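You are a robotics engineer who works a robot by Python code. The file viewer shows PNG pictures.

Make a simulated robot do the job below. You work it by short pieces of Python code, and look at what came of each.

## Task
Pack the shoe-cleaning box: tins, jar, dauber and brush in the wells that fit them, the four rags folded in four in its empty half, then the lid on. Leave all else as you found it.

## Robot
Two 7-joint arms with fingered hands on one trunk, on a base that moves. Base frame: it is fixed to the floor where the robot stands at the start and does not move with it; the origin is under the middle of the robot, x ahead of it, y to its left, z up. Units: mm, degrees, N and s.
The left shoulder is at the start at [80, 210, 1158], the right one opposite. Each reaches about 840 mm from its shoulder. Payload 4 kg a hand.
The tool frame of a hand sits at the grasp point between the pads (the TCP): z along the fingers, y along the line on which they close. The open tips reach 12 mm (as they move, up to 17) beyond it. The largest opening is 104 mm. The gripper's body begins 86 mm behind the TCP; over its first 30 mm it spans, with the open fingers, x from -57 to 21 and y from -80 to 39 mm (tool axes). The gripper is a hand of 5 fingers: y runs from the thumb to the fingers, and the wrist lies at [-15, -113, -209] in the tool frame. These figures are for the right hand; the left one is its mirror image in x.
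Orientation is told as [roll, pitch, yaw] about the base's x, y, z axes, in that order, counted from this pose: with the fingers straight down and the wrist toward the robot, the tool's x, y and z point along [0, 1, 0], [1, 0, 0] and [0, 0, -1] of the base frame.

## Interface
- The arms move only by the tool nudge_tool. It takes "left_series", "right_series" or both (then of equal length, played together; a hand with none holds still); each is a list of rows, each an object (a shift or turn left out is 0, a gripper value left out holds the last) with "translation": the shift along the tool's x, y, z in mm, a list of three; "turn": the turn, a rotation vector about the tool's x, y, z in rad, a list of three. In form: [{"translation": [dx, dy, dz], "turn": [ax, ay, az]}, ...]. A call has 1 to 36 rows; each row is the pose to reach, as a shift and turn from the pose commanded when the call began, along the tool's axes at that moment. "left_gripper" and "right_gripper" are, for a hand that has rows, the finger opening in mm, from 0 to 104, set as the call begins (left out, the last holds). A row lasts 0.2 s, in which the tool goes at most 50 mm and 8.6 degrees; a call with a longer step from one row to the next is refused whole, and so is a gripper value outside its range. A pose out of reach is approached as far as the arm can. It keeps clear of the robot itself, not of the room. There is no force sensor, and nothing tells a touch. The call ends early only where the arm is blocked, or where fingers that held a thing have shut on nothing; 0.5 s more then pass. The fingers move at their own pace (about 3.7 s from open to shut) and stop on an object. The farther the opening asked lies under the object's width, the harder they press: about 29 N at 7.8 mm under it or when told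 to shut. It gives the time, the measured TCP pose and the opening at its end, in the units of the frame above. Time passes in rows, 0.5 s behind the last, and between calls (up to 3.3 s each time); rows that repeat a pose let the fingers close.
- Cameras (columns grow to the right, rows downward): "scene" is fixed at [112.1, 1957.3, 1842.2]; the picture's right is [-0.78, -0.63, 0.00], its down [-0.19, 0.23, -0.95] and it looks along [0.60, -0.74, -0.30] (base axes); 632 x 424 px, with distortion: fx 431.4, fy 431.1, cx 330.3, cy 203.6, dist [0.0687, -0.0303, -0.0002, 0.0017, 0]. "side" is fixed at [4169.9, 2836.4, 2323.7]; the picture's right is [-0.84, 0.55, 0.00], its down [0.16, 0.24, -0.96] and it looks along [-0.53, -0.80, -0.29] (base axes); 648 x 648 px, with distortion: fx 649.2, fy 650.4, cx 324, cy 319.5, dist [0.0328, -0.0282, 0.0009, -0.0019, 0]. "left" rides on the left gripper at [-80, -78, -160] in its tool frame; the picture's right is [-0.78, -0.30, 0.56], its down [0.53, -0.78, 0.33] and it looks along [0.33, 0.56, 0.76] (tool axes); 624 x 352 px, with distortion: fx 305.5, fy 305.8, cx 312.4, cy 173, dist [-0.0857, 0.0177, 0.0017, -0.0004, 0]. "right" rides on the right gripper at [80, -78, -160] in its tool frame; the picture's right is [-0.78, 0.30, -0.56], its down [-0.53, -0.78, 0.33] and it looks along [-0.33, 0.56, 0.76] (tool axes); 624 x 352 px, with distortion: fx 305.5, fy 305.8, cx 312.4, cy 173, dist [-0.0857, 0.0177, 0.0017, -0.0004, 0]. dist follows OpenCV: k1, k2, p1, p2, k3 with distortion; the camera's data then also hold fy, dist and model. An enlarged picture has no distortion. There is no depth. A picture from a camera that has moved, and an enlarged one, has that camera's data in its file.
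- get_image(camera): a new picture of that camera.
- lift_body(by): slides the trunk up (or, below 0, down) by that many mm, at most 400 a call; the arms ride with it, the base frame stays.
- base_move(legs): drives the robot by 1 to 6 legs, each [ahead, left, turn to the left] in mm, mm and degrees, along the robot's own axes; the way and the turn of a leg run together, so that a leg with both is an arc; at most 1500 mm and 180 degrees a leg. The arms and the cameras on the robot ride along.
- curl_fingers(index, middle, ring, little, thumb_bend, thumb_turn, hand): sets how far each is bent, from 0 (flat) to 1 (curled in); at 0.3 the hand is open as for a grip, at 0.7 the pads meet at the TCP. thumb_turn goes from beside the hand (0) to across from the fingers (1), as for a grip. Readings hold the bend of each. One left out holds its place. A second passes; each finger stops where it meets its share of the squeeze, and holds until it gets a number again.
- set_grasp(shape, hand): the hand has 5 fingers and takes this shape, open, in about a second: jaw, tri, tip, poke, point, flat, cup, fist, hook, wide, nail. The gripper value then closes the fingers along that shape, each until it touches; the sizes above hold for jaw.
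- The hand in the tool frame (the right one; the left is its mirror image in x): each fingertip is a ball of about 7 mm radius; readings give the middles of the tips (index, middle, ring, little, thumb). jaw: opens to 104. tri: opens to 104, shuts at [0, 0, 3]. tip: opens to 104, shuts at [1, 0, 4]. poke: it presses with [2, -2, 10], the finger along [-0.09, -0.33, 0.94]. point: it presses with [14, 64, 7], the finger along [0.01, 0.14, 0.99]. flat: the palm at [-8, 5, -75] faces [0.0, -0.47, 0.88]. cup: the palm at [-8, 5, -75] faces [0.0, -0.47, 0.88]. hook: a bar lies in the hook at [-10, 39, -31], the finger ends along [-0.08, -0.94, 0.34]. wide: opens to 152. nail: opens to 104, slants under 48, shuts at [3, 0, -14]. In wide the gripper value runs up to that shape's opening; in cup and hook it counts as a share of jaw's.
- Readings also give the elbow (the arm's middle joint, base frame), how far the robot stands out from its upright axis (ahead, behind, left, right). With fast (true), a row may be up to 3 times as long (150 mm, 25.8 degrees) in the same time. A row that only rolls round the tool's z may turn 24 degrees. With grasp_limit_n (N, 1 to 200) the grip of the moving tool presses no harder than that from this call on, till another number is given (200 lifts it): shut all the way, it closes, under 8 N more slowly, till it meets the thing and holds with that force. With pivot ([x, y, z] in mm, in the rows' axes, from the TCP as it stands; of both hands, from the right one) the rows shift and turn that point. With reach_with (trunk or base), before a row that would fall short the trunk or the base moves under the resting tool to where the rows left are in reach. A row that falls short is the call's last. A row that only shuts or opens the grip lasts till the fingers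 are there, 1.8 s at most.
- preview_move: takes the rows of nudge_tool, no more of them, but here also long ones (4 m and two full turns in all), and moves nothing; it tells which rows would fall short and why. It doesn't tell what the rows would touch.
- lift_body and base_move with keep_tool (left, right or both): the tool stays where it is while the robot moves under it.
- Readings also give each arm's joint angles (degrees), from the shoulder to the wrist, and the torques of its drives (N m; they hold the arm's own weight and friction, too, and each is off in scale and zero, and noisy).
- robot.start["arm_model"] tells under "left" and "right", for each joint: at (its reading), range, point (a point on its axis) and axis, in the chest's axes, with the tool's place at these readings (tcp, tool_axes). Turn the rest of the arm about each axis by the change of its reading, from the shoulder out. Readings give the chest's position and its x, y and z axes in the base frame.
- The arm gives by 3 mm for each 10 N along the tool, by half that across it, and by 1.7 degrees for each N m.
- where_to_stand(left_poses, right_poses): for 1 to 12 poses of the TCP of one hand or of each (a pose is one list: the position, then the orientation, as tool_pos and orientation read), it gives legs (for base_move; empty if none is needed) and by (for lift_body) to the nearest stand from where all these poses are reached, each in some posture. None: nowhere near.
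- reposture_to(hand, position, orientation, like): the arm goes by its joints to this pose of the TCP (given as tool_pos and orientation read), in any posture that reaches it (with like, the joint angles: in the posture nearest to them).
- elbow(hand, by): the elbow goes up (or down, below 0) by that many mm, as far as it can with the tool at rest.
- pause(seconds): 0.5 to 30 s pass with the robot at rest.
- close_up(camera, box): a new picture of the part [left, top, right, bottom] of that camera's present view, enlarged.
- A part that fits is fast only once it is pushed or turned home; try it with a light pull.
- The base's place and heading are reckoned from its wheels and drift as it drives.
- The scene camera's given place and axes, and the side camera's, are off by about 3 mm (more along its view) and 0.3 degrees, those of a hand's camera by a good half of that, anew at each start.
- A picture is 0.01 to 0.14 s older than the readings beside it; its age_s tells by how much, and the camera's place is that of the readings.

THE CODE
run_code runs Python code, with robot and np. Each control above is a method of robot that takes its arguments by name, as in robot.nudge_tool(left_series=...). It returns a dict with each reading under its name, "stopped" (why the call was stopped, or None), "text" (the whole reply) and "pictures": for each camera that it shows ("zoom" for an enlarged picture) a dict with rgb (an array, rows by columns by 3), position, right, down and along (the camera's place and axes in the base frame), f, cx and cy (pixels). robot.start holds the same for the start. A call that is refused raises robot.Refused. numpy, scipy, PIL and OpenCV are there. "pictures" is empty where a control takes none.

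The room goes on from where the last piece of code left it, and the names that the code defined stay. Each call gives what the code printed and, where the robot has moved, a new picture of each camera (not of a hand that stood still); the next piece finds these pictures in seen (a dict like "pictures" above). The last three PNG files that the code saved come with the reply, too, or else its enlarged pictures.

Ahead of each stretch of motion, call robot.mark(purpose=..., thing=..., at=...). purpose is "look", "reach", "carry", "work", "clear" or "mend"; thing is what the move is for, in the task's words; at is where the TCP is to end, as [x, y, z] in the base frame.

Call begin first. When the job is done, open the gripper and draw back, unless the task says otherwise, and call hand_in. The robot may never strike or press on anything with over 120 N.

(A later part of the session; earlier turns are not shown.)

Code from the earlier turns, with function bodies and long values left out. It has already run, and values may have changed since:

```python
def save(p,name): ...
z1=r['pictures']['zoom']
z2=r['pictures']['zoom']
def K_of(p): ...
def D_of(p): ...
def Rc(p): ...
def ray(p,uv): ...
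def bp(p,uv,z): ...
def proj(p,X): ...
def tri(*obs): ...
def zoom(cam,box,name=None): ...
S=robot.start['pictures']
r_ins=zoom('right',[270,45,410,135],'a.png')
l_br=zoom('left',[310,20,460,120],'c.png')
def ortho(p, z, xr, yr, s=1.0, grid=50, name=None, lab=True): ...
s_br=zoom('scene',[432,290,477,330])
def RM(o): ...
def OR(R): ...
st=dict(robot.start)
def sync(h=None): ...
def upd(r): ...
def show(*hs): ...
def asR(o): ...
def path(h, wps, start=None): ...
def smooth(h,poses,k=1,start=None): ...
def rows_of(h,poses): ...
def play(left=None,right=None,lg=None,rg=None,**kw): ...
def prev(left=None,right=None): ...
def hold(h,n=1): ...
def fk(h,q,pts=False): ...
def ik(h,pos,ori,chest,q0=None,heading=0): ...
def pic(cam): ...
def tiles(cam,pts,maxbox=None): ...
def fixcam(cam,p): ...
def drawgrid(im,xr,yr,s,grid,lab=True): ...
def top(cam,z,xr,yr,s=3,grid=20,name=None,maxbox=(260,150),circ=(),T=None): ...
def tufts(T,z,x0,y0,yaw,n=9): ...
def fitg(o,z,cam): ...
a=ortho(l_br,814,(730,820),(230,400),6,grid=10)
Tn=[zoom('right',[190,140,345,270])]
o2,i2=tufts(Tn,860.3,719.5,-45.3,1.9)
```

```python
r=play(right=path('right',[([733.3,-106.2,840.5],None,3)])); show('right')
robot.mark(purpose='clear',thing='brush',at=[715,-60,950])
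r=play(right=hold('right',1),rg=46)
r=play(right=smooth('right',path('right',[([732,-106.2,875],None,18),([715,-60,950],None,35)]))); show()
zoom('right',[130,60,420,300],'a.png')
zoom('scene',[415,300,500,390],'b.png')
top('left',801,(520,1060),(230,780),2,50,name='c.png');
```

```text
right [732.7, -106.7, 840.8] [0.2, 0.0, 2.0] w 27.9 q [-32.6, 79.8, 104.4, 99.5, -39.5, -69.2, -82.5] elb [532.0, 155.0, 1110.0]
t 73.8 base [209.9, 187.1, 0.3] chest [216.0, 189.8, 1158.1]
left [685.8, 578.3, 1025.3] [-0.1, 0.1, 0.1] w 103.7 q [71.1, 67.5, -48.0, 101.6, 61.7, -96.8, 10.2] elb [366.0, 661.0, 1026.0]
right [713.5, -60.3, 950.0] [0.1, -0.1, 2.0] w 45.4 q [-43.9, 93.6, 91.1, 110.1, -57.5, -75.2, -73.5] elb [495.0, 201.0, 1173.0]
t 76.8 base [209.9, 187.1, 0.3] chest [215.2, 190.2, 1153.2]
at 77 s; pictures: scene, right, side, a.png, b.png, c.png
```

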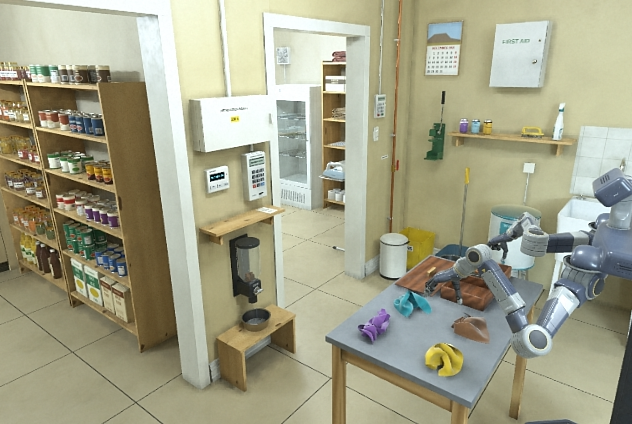

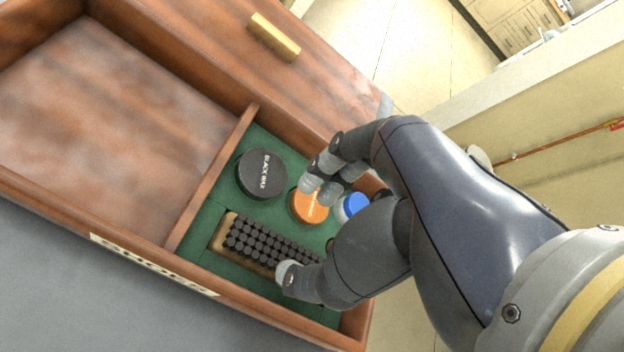

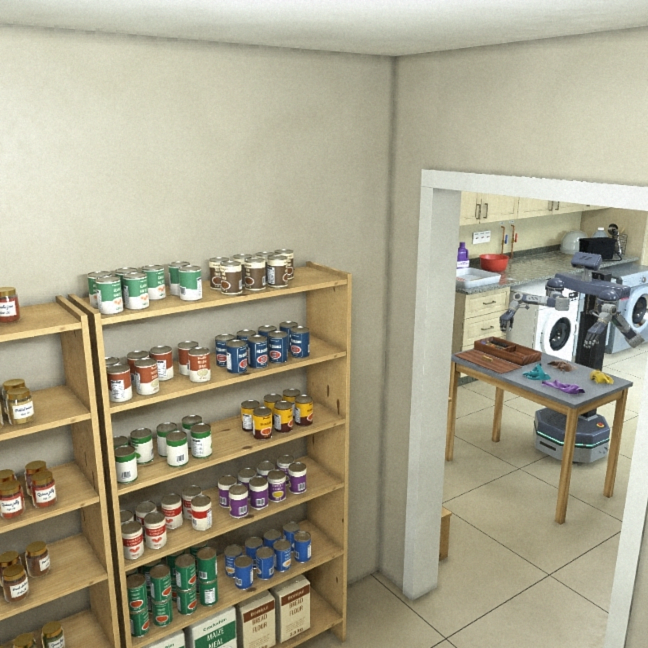

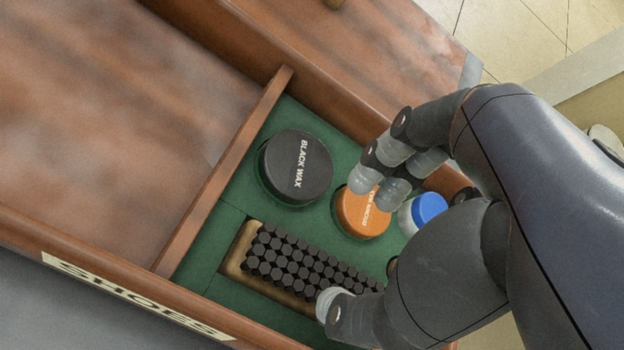

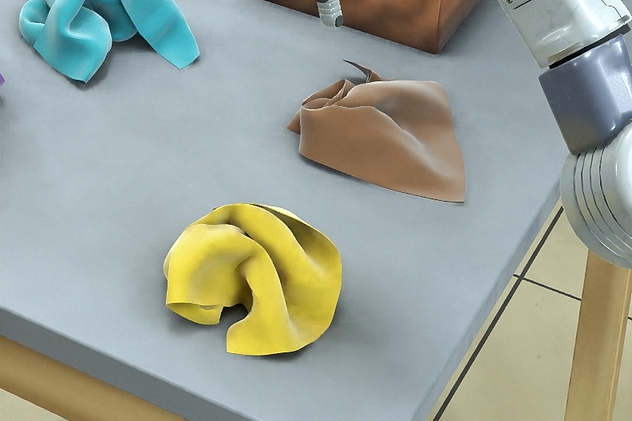

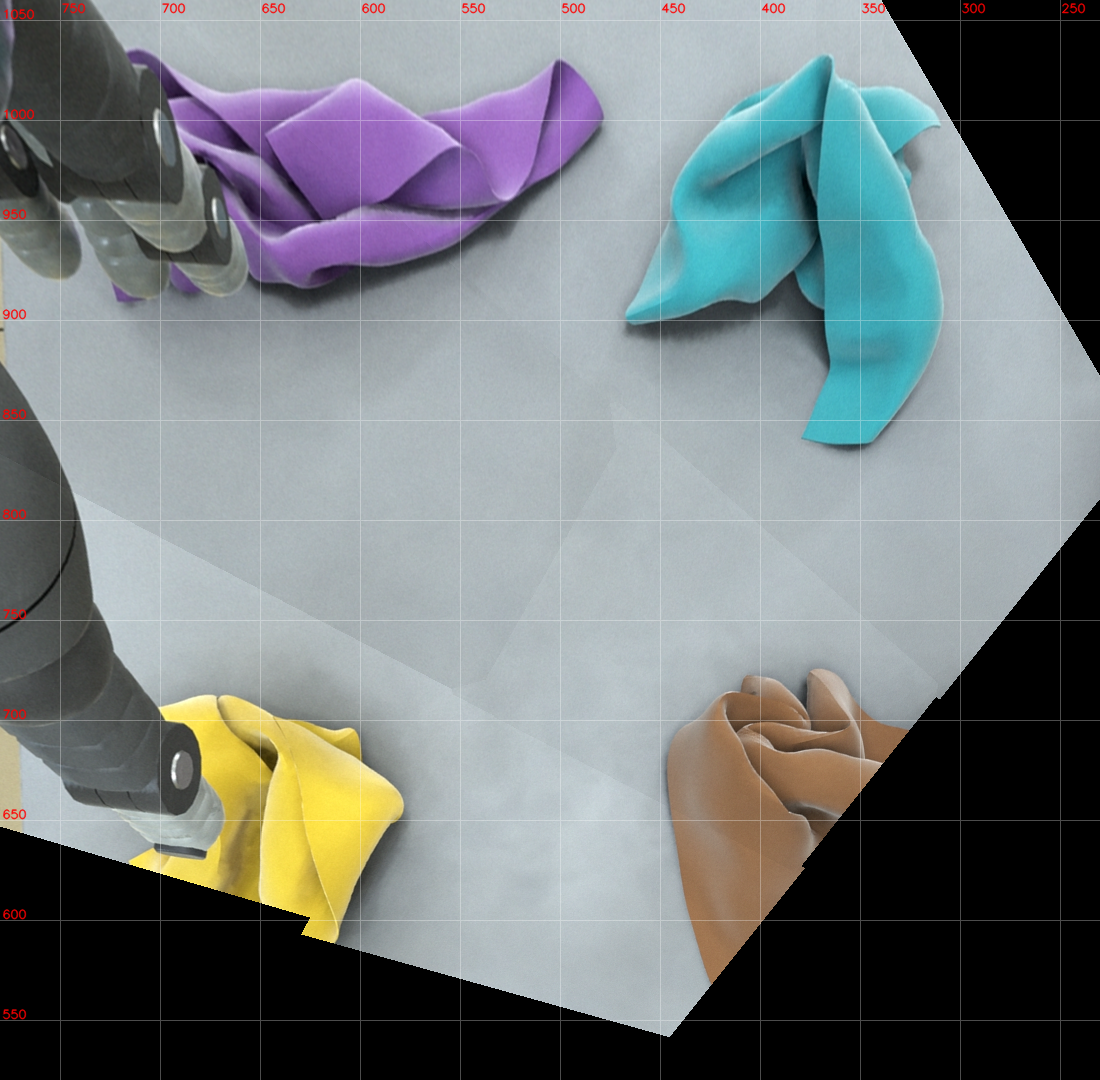

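```python
a=top('right',857.5,(650,900),(-30,220),2.2,20); b=top('right',809,(650,900),(-30,220),2.2,20)
save(np.hstack([a,b]),'a.png')
qo=[40,45,-45,100,40,-85,10]
for ch in ([280,440,1230],[280,440,1300]):
    print(ch)
    for t in ([580,330,805,0,0,0],[580,330,805,0,0,35],[700,330,805,0,0,35],[850,330,805,0,0,0],[850,330,805,0,0,35],[650,330,1080,0,0,0],[650,330,1080,0,0,35],[800,330,1080,0,0,20],[650,330,1080,0,-30,20],[770,100,830,0,0,0],[770,100,830,0,0,45],[700,450,805,0,0,80],[980,400,815,0,-20,0]):
        print(t,ik('right',t[:3],t[3:],ch,qo))
```

```text
[280, 440, 1230]
[580, 330, 805, 0, 0, 0] (array([ 16., -37., -30., 122., -25., -53.,  12.]), 0.0, array([169., 272., 999.]))
[580, 330, 805, 0, 0, 35] (array([ 17., -30., -17., 122.,  16., -65., -43.]), 0.0, array([198., 273., 979.]))
[700, 330, 805, 0, 0, 35] (array([ 38.,  -3., -42., 104.,  18., -71., -33.]), 0.0, array([327., 236., 931.]))
[850, 330, 805, 0, 0, 0] (array([ 24.,  32., -57.,  77.,   6., -64.,  35.]), 0.0, array([487., 154., 969.]))
[850, 330, 805, 0, 0, 35] (array([ 30.,  36., -57.,  72.,  38., -57., -15.]), 0.0, array([493., 130., 980.]))
[650, 330, 1080, 0, 0, 0] (array([  36.,   81.,  -67.,  132.,   58., -112.,   80.]), 0.0, array([ 587.,   42., 1174.]))
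[650, 330, 1080, 0, 0, 35] (array([  36.,   55.,  -46.,  130.,   58., -112.,   25.]), 0.0, array([ 542.,   78., 1046.]))
[800, 330, 1080, 0, 0, 20] (array([  26.,   61.,  -45.,  101.,   42., -101.,   22.]), 0.0, array([ 582.,  105., 1072.]))
[650, 330, 1080, 0, -30, 20] (array([-70.,  20.,  67., 144.,   7., -91., -23.]), 33.9, array([373., 323., 945.]))
[770, 100, 830, 0, 0, 0] (array([ 62.,  17., -44.,  93.,  22., -70., -16.]), 0.0, array([382., 155., 939.]))
[770, 100, 830, 0, 0, 45] (array([ 61.,  33., -45.,  76.,  56., -82., -62.]), 0.0, array([419.,  88., 971.]))
[700, 450, 805, 0, 0, 80] (array([ 29.,  28., -67.,  85.,  51., -69., -45.]), 0.0, array([467., 147., 962.]))
[980, 400, 815, 0, -20, 0] (array([  1.,  45., -53.,  46., -14., -39.,  62.]), 0.0, array([ 562.,  207., 1011.]))
[280, 440, 1300]
[580, 330, 805, 0, 0, 0] (array([ 23., -38., -28., 109., -22., -38.,   8.]), 0.0, array([ 172.,  296., 1073.]))
[580, 330, 805, 0, 0, 35] (array([ 16., -30., -14., 108.,  21., -52., -50.]), 0.0, array([ 198.,  270., 1049.]))
[700, 330, 805, 0, 0, 35] (array([ 36.,  -5., -38.,  93.,  19., -58., -40.]), 0.0, array([ 315.,  244., 1003.]))
[850, 330, 805, 0, 0, 0] (array([ 21.,  29., -56.,  66.,   2., -52.,  37.]), 0.0, array([ 477.,  165., 1031.]))
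[850, 330, 805, 0, 0, 35] (array([ 28.,  33., -57.,  60.,  40., -46., -21.]), 0.0, array([ 488.,  142., 1043.]))
[650, 330, 1080, 0, 0, 0] (array([  38.,   57.,  -78.,  134.,   31., -112.,   68.]), 0.0, array([ 541.,   59., 1132.]))
[650, 330, 1080, 0, 0, 35] (array([  44.,   36.,  -58.,  132.,   41., -104.,   11.]), 0.0, array([ 466.,  100., 1050.]))
[800, 330, 1080, 0, 0, 20] (array([ 29.,  49., -51., 102.,  34., -93.,  19.]), 0.0, array([ 543.,  108., 1096.]))
[650, 330, 1080, 0, -30, 20] (array([ 20., -26., -23., 144.,  16., -58., -26.]), 2.9, array([ 216.,  273., 1038.]))
[770, 100, 830, 0, 0, 0] (array([ 61.,  13., -42.,  83.,  21., -58., -22.]), 0.0, array([ 372.,  176., 1004.]))
[770, 100, 830, 0, 0, 45] (array([ 60.,  30., -45.,  65.,  55., -73., -71.]), 0.0, array([ 415.,  103., 1033.]))
[700, 450, 805, 0, 0, 80] (array([ 27.,  24., -66.,  74.,  52., -61., -55.]), 0.0, array([ 452.,  159., 1023.]))
[980, 400, 815, 0, -20, 0] (array([ -5.,  47., -58.,  27., -23., -28.,  82.]), 0.0, array([ 571.,  231., 1088.]))
at 77 s; pictures: a.png
```

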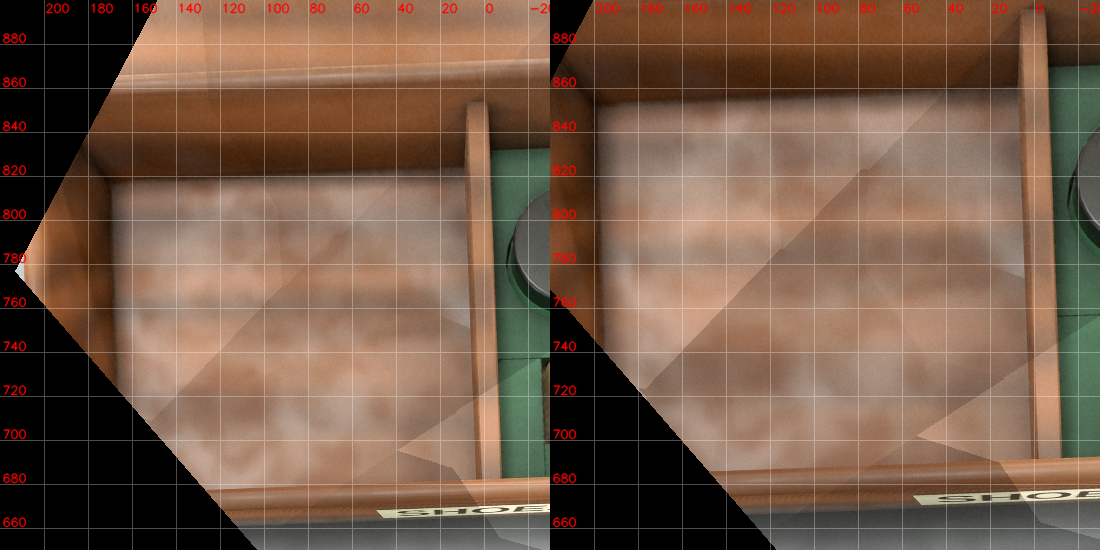

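```python
robot.mark(purpose='reach',thing='brown rag',at=[700,270,930])
r=upd(robot.base_move(legs=[[20,253,0]],keep_tool='left'))
r=upd(robot.lift_body(by=100,keep_tool='left')); sync(); show()
ch=st['chest position']
q=ik('right',[700,270,950],[0,0,25],ch,[40,25,-45,100,30,-80,-10]); print(q)
r=upd(robot.reposture_to(hand='right',position=[700,270,950],orientation=[0,0,25],like=q[0].tolist())); sync(); show()
r=upd(robot.set_grasp(shape='tip',hand='right')); print(st['right_fingertips'],st['right_bend'])
top('right',801,(520,800),(220,480),3,20,name='a.png')
zoom('scene',[440,300,500,350],'b.png');
```

```text
left [689.9, 577.1, 1026.3] [-0.1, 0.1, 0.3] w 103.7 q [44.2, 60.1, -75.7, 119.9, 34.8, -97.8, 56.9] elb [485.0, 843.0, 1100.0]
right [738.2, 191.1, 1049.9] [0.1, 0.0, 2.2] w 45.4 q [-43.9, 93.6, 91.1, 110.0, -57.5, -75.2, -73.4] elb [518.0, 452.0, 1273.0]
t 84.3 base [235.6, 437.6, 0.3] chest [239.0, 439.9, 1253.8]
(array([ 43.,  21., -46., 112.,  26., -89., -10.]), 0.0, array([377., 152., 969.]))
left [689.4, 576.4, 1026.6] [0.0, 0.1, 0.3] w 103.7 q [44.2, 60.0, -75.8, 119.9, 34.7, -97.7, 56.9] elb [485.0, 843.0, 1100.0]
right [699.8, 269.2, 950.4] [-0.1, 0.1, 25.0] w 45.4 q [41.5, 20.2, -43.4, 112.5, 25.7, -90.0, -11.7] elb [375.0, 160.0, 968.0]
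t 89.0 base [235.6, 437.6, 0.3] chest [238.6, 439.2, 1254.5]
[[-0.5, 54.9, 2.9], [-8.9, -3.2, -44.8], [-25.0, -6.8, -56.3], [-35.9, -8.3, -61.4], [-0.4, -59.2, 2.9]] [0.32, 0.92, 0.95, 0.96, 0.35, 0.98]
at 91 s; pictures: scene, right, left, side, a.png, b.png
```

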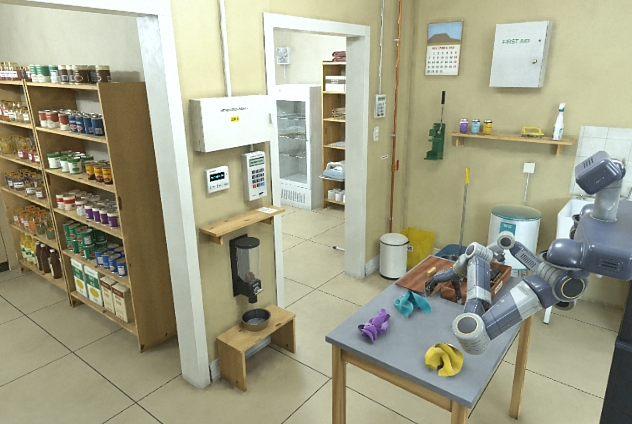

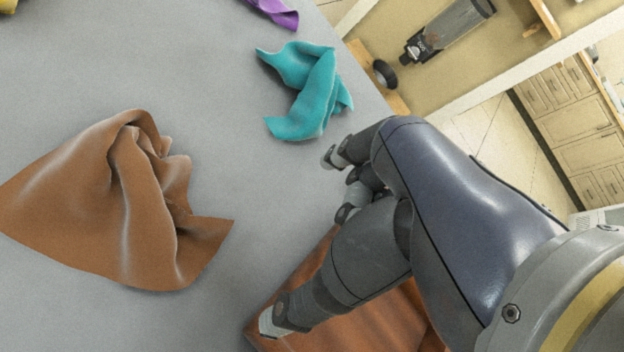

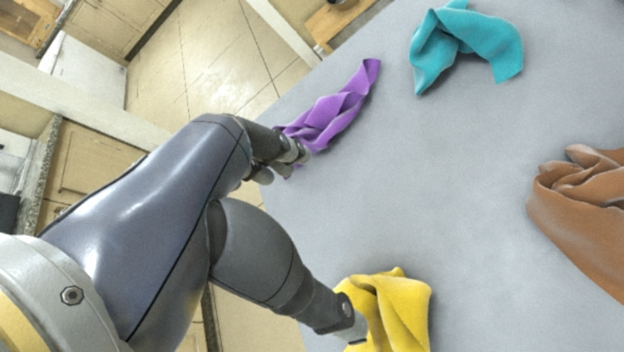

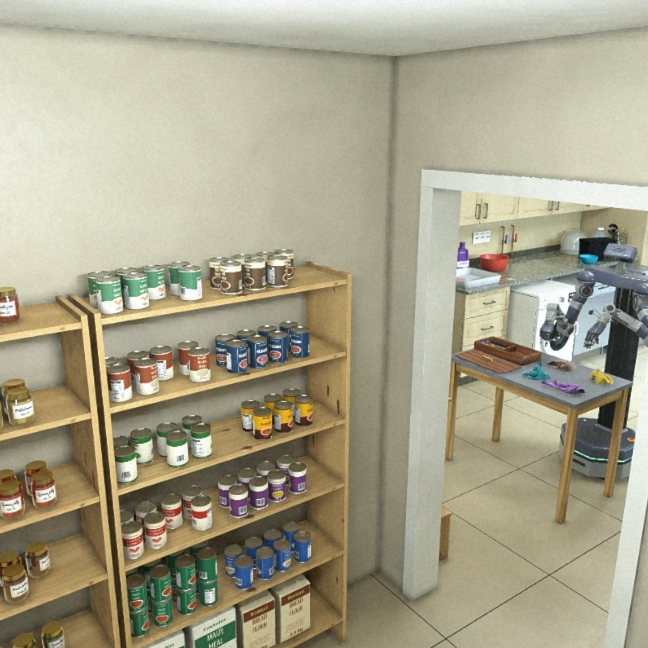

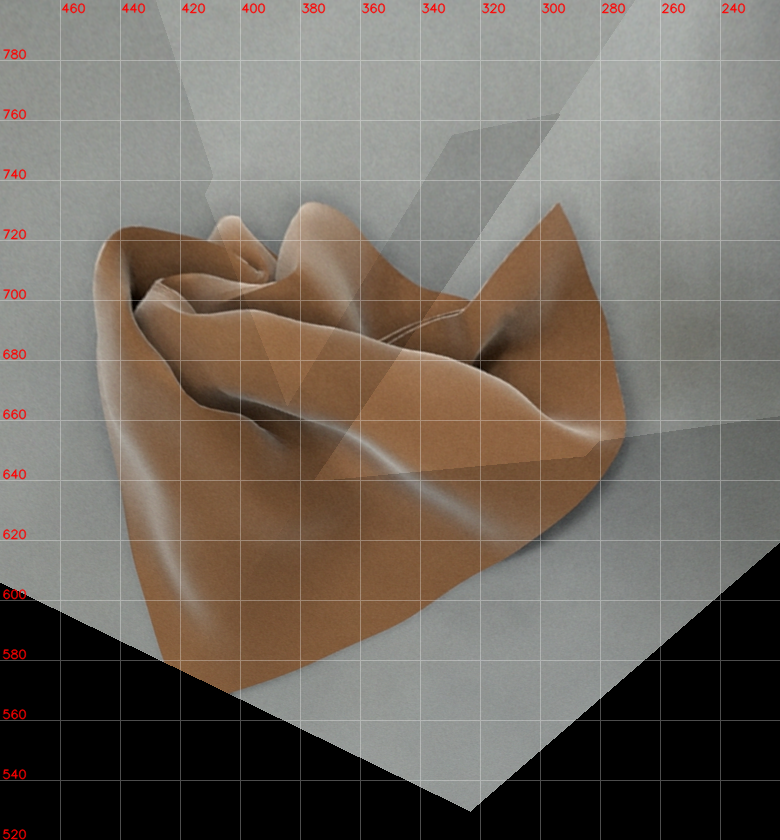

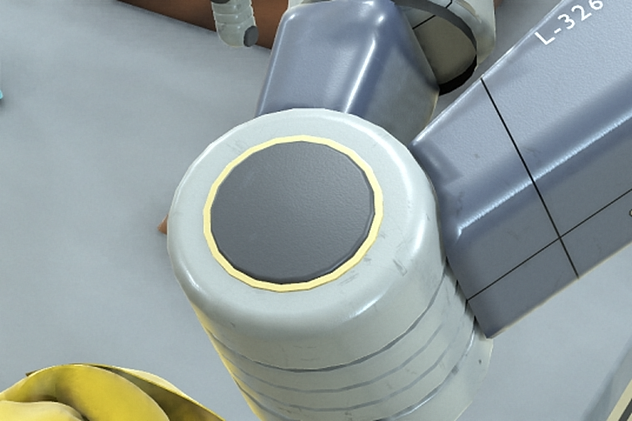

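```python
rb=zoom('right',[120,150,270,310],'a.png')
save(s_br,'b.png')
a=top('left',801,(800,1060),(290,490),2.5,20); b=top('right',801,(800,1060),(290,490),2.5,20)
save(np.hstack([a,b]),'c.png')
print(tri((l_br,(325,227)),(z2,(330,299))))
print(bp(S['left'],(369,216),801), bp(z1,(440,254),801))
```

```text
(array([720.5, 297.3, 817.1]), [0.4, 0.4])
[562.03 421.36 801.  ] [561.19 413.14 801.  ]
at 94 s; pictures: a.png, b.png, c.png
```

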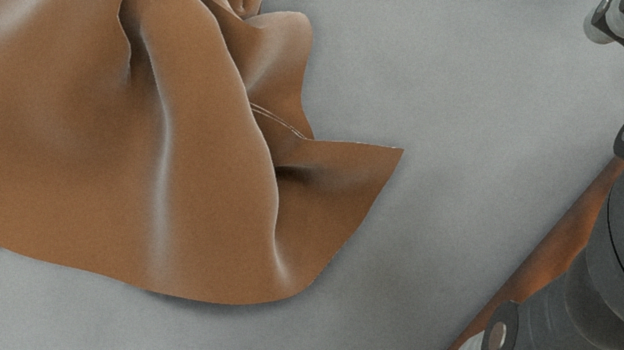

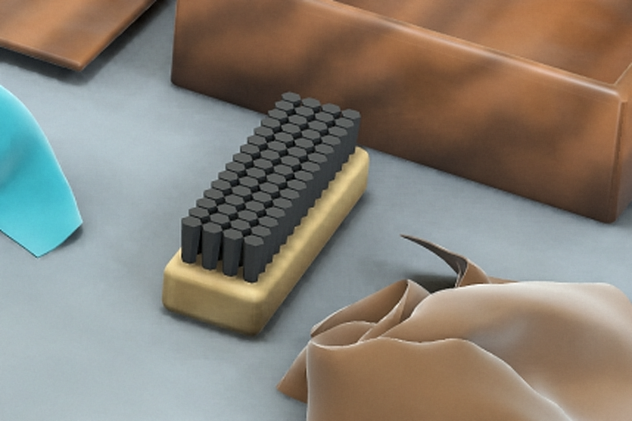

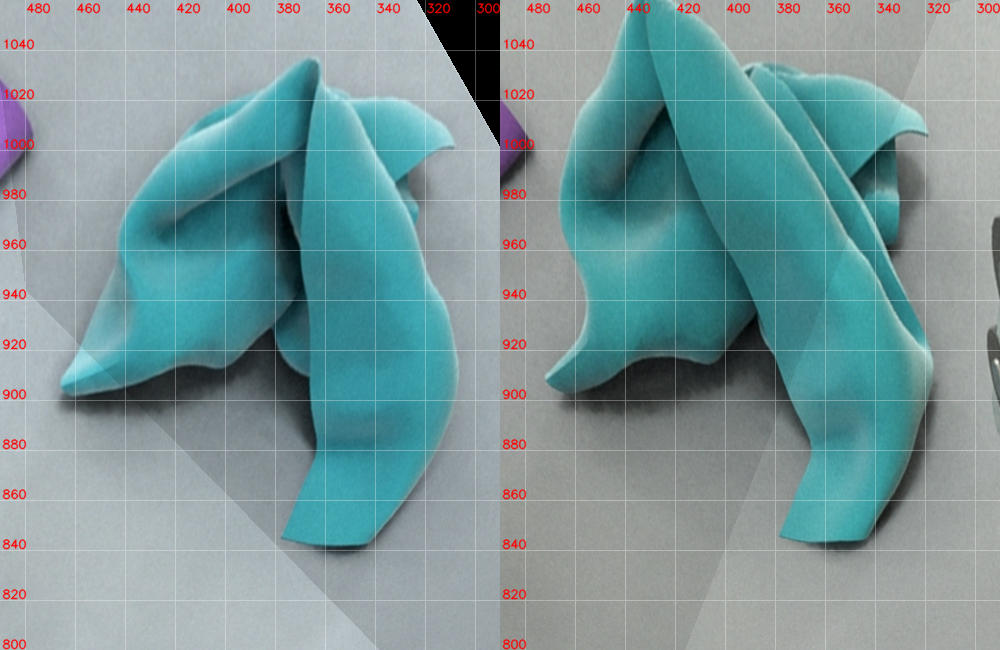

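```python
robot.mark(purpose='reach',thing='brown rag',at=[706,298,812])
r=upd(robot.set_grasp(shape='tip',hand='left'))
PL=smooth('left',path('left',[([620,450,930],[0,0,12],30),([597,413,885],[0,0,15],25),([597,413,855],None,15)]))
PR=smooth('right',path('right',[([705,297,880],[0,0,85],30),([705,297,855],None,12)]))
prev(left=PL,right=PR)
r=play(left=PL,right=PR,lg=28,rg=36,grasp_limit_n=12); show(); print(st['left_fingertips'],st['right_fingertips'])
a=top('left',801,(530,660),(350,480),4,10); b=top('right',812,(640,770),(240,370),4,10)
save(np.hstack([a,b]),'a.png')
```

```text
every row is in reach
left fingertips at the last pose, as now bent (base frame): [[652.0, 428.0, 854.0], [591.0, 421.0, 902.0], [583.0, 435.0, 910.0], [578.0, 446.0, 913.0], [539.0, 398.0, 854.0]]
right fingertips at the last pose, as now bent (base frame): [[710.0, 355.0, 852.0], [714.0, 293.0, 902.0], [729.0, 289.0, 911.0], [740.0, 286.0, 917.0], [700.0, 238.0, 854.0]]
left [596.2, 412.8, 855.7] [0.0, -0.2, 14.9] w 29.1 q [7.7, 39.0, -94.1, 100.0, 2.2, -104.0, 100.2] elb [500.0, 695.0, 1023.0]
right [705.2, 297.8, 855.0] [0.0, -0.1, 84.8] w 35.7 q [38.2, 31.3, -47.3, 79.2, 58.6, -89.9, -72.2] elb [421.0, 129.0, 991.0]
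t 98.3 base [235.6, 437.6, 0.3] chest [238.6, 438.3, 1254.8]
[[-0.2, 21.1, 3.7], [8.7, -5.2, -47.2], [26.1, -6.6, -54.7], [36.8, -8.1, -62.4], [-0.2, -22.3, 2.9]] [[-0.3, 25.5, 3.9], [-8.8, -4.0, -47.3], [-25.2, -7.5, -54.7], [-37.2, -7.9, -60.8], [-0.1, -26.2, 2.4]]
at 98 s; pictures: scene, right, left, side, a.png
```

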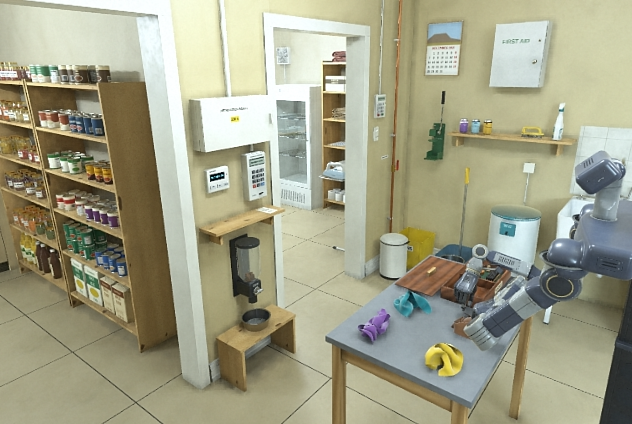

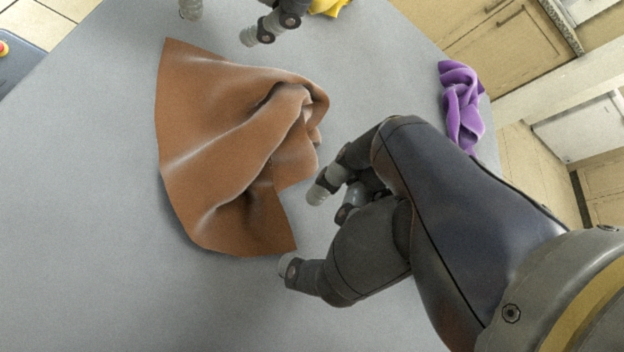

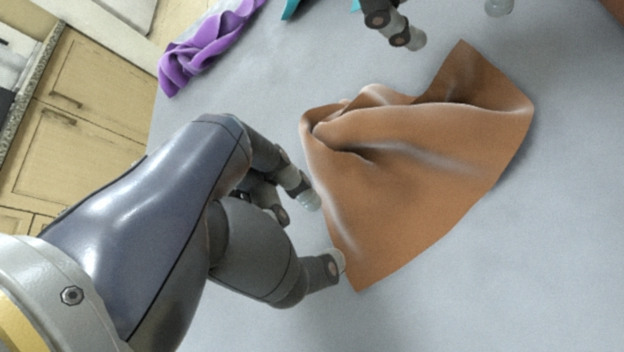

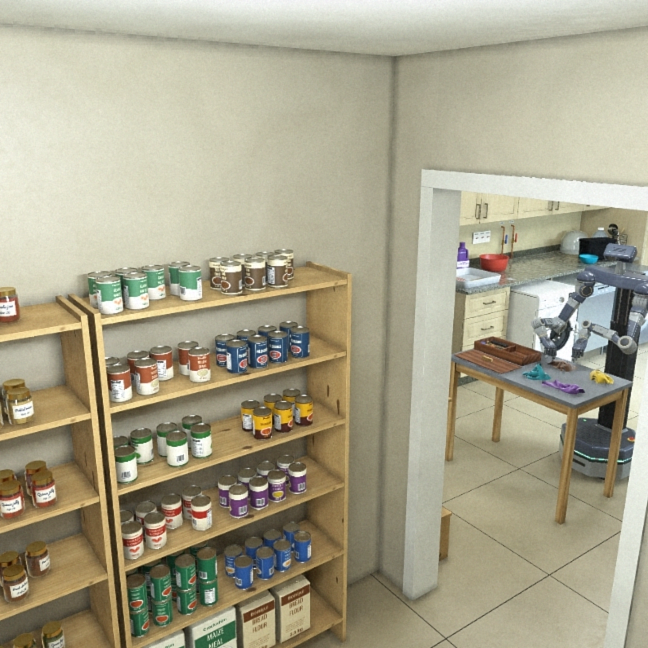

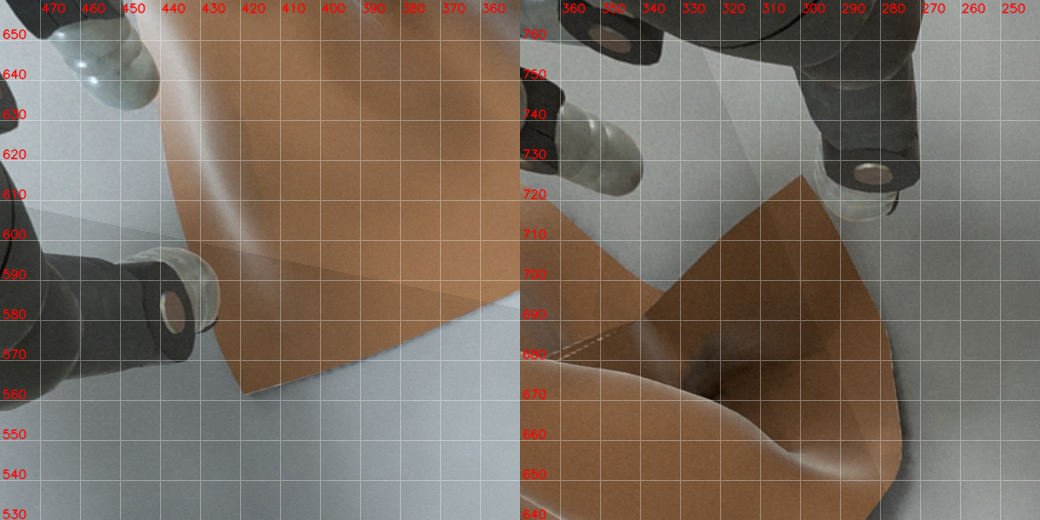

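```python
PL=path('left',[([592,414.5,825],None,15),([592,414.5,809],None,6)])
PR=path('right',[([705,296,825],None,15),([705,296,813],None,4)])
r=play(left=PL,right=PR); show(); print(st['left_fingertips'],st['right_fingertips'])
def handzoom(name='a.png',box=(215,150,405,300)):
    a=zoom('left',[624-box[2],box[1],624-box[0],box[3]])['rgb']; b=zoom('right',box)['rgb']
    save(np.vstack([a,b]),name)
handzoom('a.png')
```

```text
left [591.2, 414.3, 812.1] [-0.1, -0.3, 15.0] w 29.6 q [10.0, 35.9, -99.5, 94.7, -0.9, -97.6, 103.3] elb [487.0, 701.0, 1014.0]
right [704.9, 297.4, 813.2] [0.0, -0.1, 84.8] w 35.7 q [37.9, 29.0, -47.8, 73.4, 57.2, -85.1, -77.6] elb [413.0, 136.1, 986.0]
t 100.0 base [235.6, 437.6, 0.3] chest [237.8, 438.4, 1254.9]
[[-0.6, 21.5, 3.9], [8.7, -5.2, -47.2], [26.1, -6.6, -54.7], [36.8, -8.1, -62.4], [-0.2, -22.3, 2.9]] [[-0.3, 25.5, 3.9], [-8.8, -4.0, -47.3], [-25.2, -7.5, -54.7], [-37.2, -7.9, -60.8], [-0.1, -26.2, 2.4]]
at 100 s; pictures: scene, right, left, side, a.png
```

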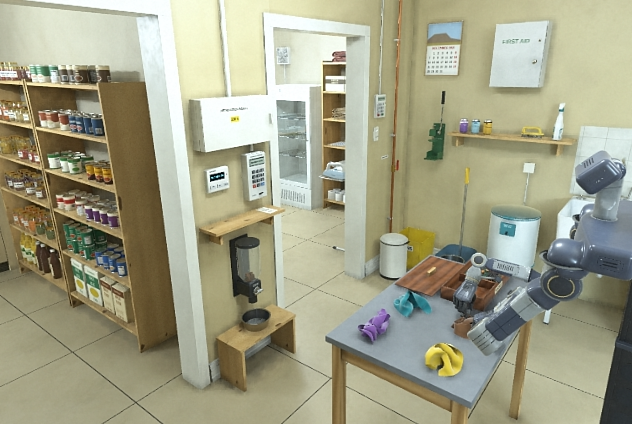

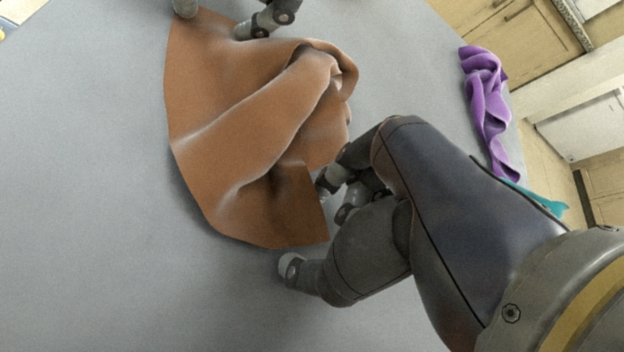

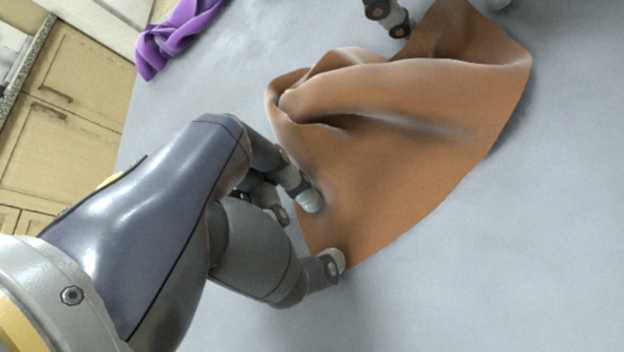

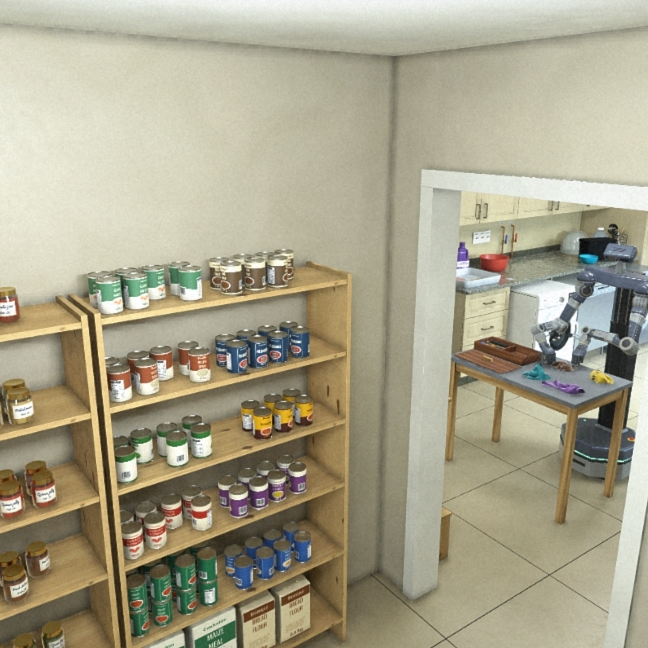

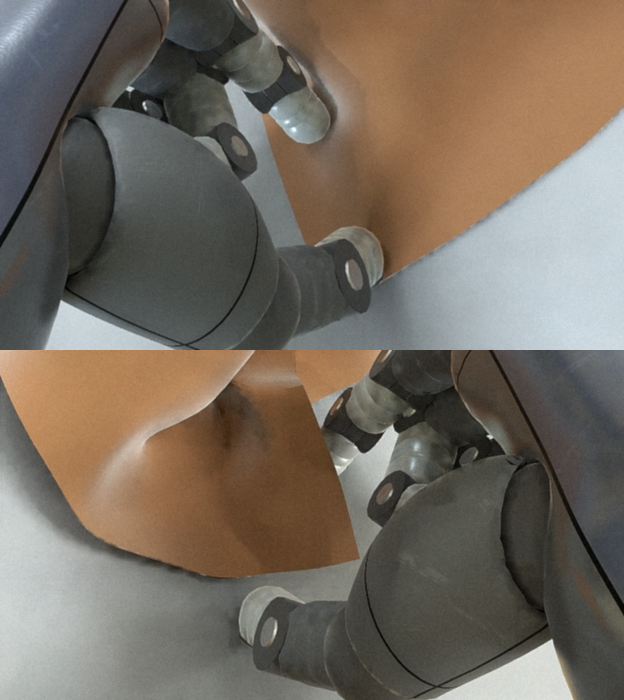

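```python
r=play(left=path('left',[([592,414.5,810],None,6)]),right=path('right',[([704,296,812],None,4)]),lg=0,rg=0,grasp_limit_n=12)
show()
if st['left_width']>4 or st['right_width']>4:
    r=play(left=hold('left',1),right=hold('right',1)); show()
print(st['left_fingertips'],st['right_fingertips'])
handzoom('a.png')
```

```text
left [591.8, 414.5, 812.3] [-0.1, -0.3, 15.0] w 18.1 q [10.0, 36.0, -99.4, 94.7, -0.8, -97.6, 103.2] elb [487.0, 701.0, 1014.0]
right [704.5, 297.2, 812.7] [0.0, -0.2, 84.8] w 19.4 q [38.0, 28.8, -47.8, 73.5, 57.2, -85.1, -77.7] elb [412.0, 136.0, 985.0]
t 100.7 base [235.6, 437.6, 0.3] chest [238.1, 438.5, 1254.7]
left [592.6, 414.7, 812.8] [-0.1, -0.5, 15.0] w 0.0 q [10.0, 36.0, -99.4, 94.7, -1.0, -97.7, 103.2] elb [488.0, 701.0, 1014.0]
right [704.5, 297.1, 812.6] [0.0, -0.1, 84.8] w 0.0 q [38.0, 28.8, -47.8, 73.5, 57.1, -85.1, -77.7] elb [412.0, 136.0, 985.0]
t 101.4 base [235.6, 437.6, 0.3] chest [238.3, 438.4, 1254.7]
[[-0.5, 7.0, 5.5], [8.7, -5.2, -47.2], [26.1, -6.6, -54.7], [36.8, -8.1, -62.4], [0.0, -9.1, 2.5]] [[2.6, 2.8, 3.3], [-8.8, -4.0, -47.3], [-25.2, -7.5, -54.7], [-37.2, -7.9, -60.8], [0.1, -11.2, 3.2]]
at 102 s; pictures: scene, right, left, side, a.png
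```

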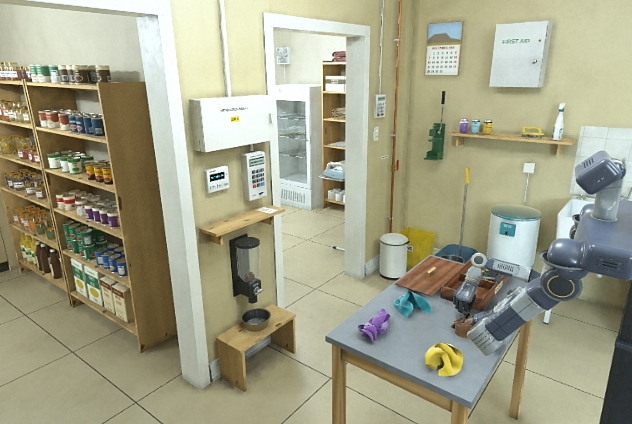

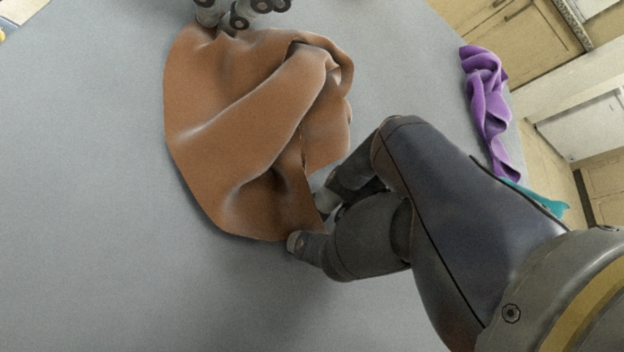

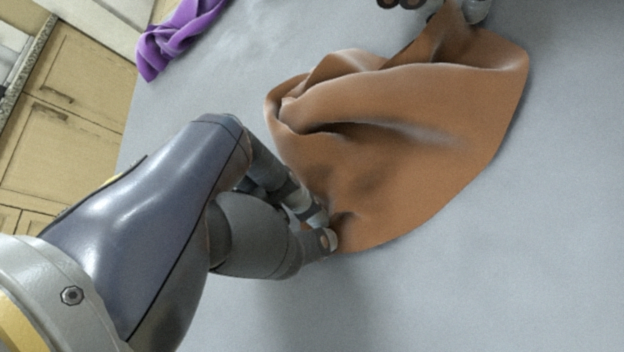

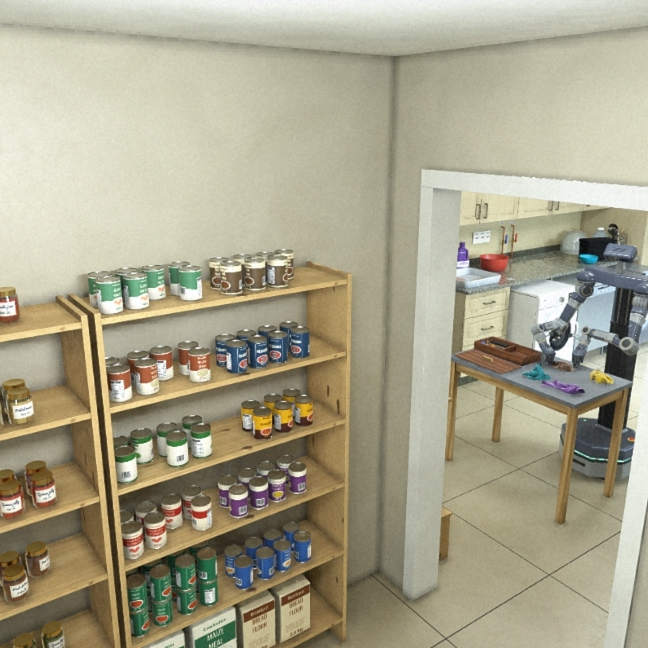

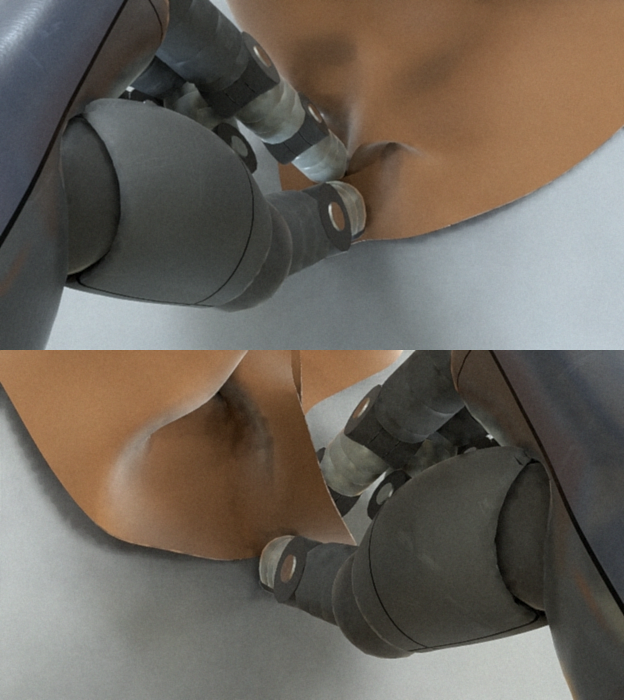

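```python
robot.mark(purpose='work',thing='brown rag',at=[650,330,1060])
PL=path('left',[([594,420,830],None,9),([605,450,885],[0,0,8],16)])
PR=path('right',[([703,297,830],None,9),([685,303,885],[0,0,55],16)])
r=play(left=PL,right=PR); show(); print(st['left_fingertips'],st['right_fingertips'])
handzoom('a.png')
```

```text
left [604.2, 450.0, 886.0] [-0.1, -0.2, 8.2] w 0.0 q [21.4, 43.3, -100.6, 110.8, 5.2, -101.4, 91.8] elb [501.0, 744.0, 1039.0]
right [685.5, 303.4, 885.4] [0.1, -0.4, 55.0] w 0.0 q [44.6, 17.5, -47.1, 100.5, 40.9, -85.6, -44.1] elb [361.0, 165.0, 964.0]
t 103.7 base [235.6, 437.6, 0.3] chest [238.5, 438.4, 1254.5]
[[-0.9, 4.4, 3.9], [9.7, -1.5, -59.2], [25.2, -4.2, -65.8], [37.3, -6.4, -70.8], [1.8, -8.1, 2.7]] [[2.4, 4.6, 3.6], [-8.7, -2.6, -58.0], [-24.9, -4.8, -64.7], [-37.5, -6.3, -71.1], [-2.0, -7.0, 4.3]]
at 104 s; pictures: scene, right, left, side, a.png
```

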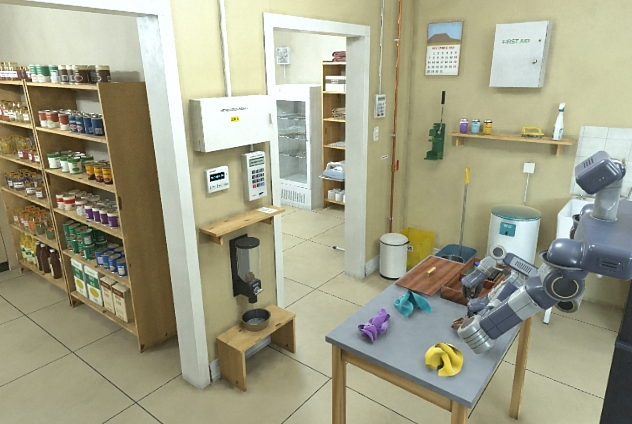

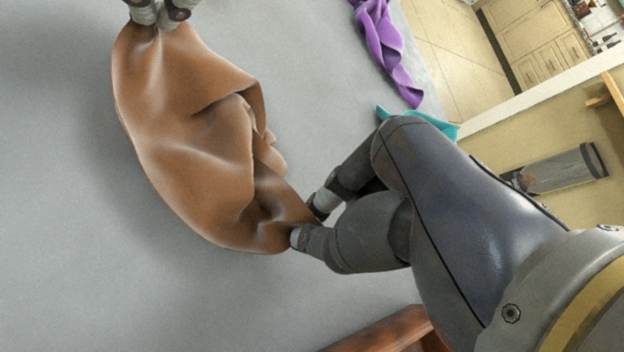

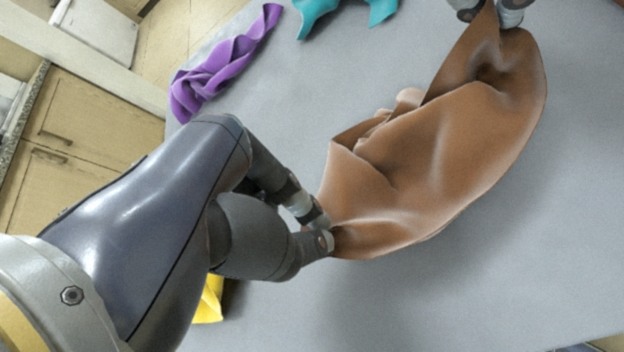

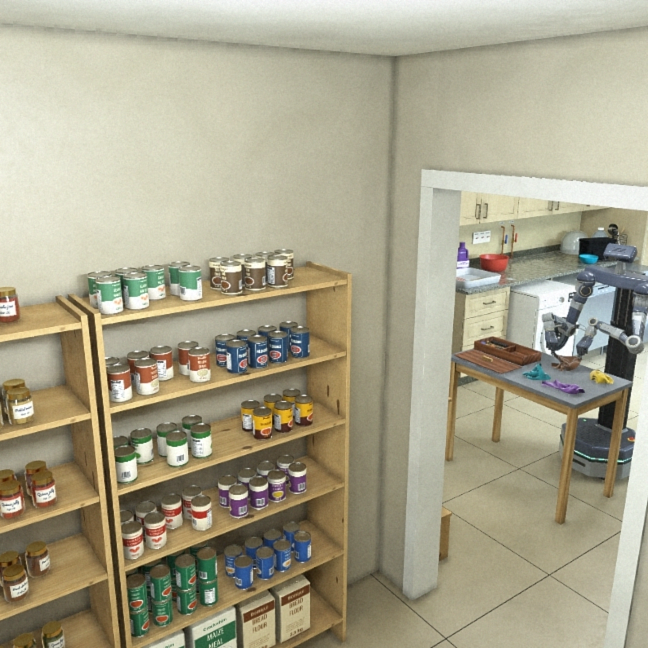

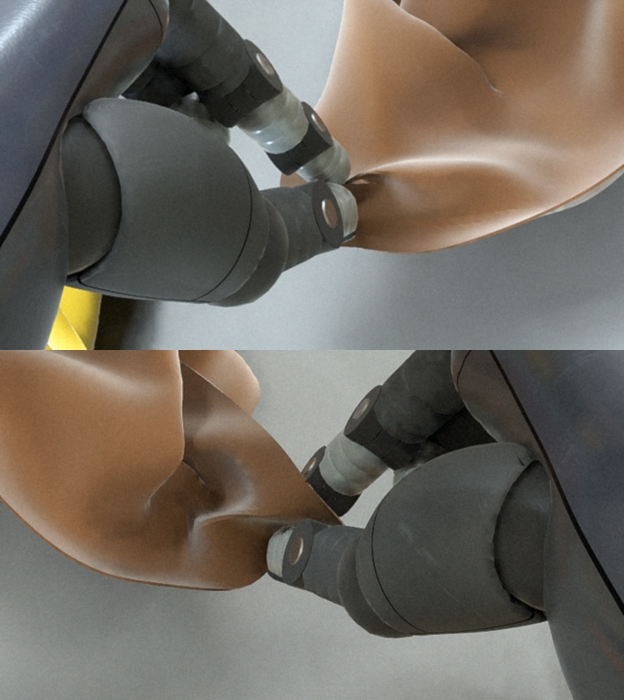

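```python
PL=path('left',[([650,520,980],[0,-8,-3],25,8),([660,535,1075],[0,-15,-5],25)])
PR=path('right',[([660,322,980],[0,-8,14],25,8),([660,330,1075],[0,-15,8],25)])
prev(left=PL,right=PR)
```

```text
every row is in reach
left fingertips at the last pose, as now bent (base frame): [[665.0, 534.0, 1073.0], [642.0, 546.0, 1132.0], [640.0, 562.0, 1138.0], [638.0, 574.0, 1143.0], [652.0, 538.0, 1071.0]]
right fingertips at the last pose, as now bent (base frame): [[665.0, 333.0, 1072.0], [644.0, 319.0, 1130.0], [642.0, 303.0, 1136.0], [641.0, 290.0, 1142.0], [655.0, 329.0, 1069.0]]
at 107 s; pictures: scene, side
```

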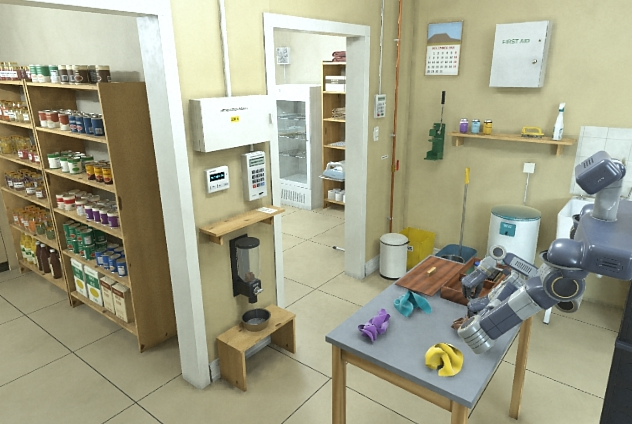

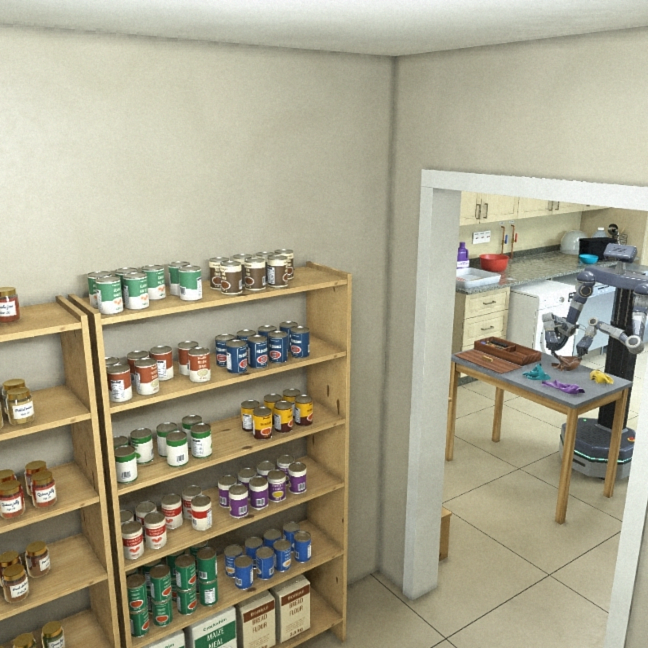

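```python
r=play(left=PL,right=PR); show()
def sidez(pts,name,cam='side',pad=40):
    p=fixcam(cam,pic(cam)); uv=proj(p,pts); c=uv.mean(0); 
    b=np.r_[uv.min(0)-pad/10,uv.max(0)+pad/10]; H,W=p['rgb'].shape[:2]
    return fixcam(cam,zoom(cam,np.clip(b,0,[W,H,W,H]),name))
box=lambda xr,yr,zr:np.array([[x,y,z] for x in xr for y in yr for z in zr])
d1=sidez(box((560,760),(280,590),(790,1100)),'a.png')
s1=sidez(box((560,760),(280,590),(790,1100)),'b.png','scene')
```

```text
left [658.9, 534.8, 1075.2] [-0.1, -15.1, -4.8] w 0.0 q [39.8, 67.5, -81.9, 133.8, 25.6, -99.0, 70.4] elb [513.0, 842.0, 1137.0]
right [660.0, 330.0, 1074.0] [0.1, -15.3, 8.1] w 0.0 q [25.1, 28.5, -48.5, 135.4, 4.0, -104.2, 24.7] elb [430.0, 160.0, 984.0]
t 114.1 base [235.6, 437.6, 0.3] chest [238.3, 439.3, 1254.3]
at 115 s; pictures: scene, right, left, side, a.png, b.png
```

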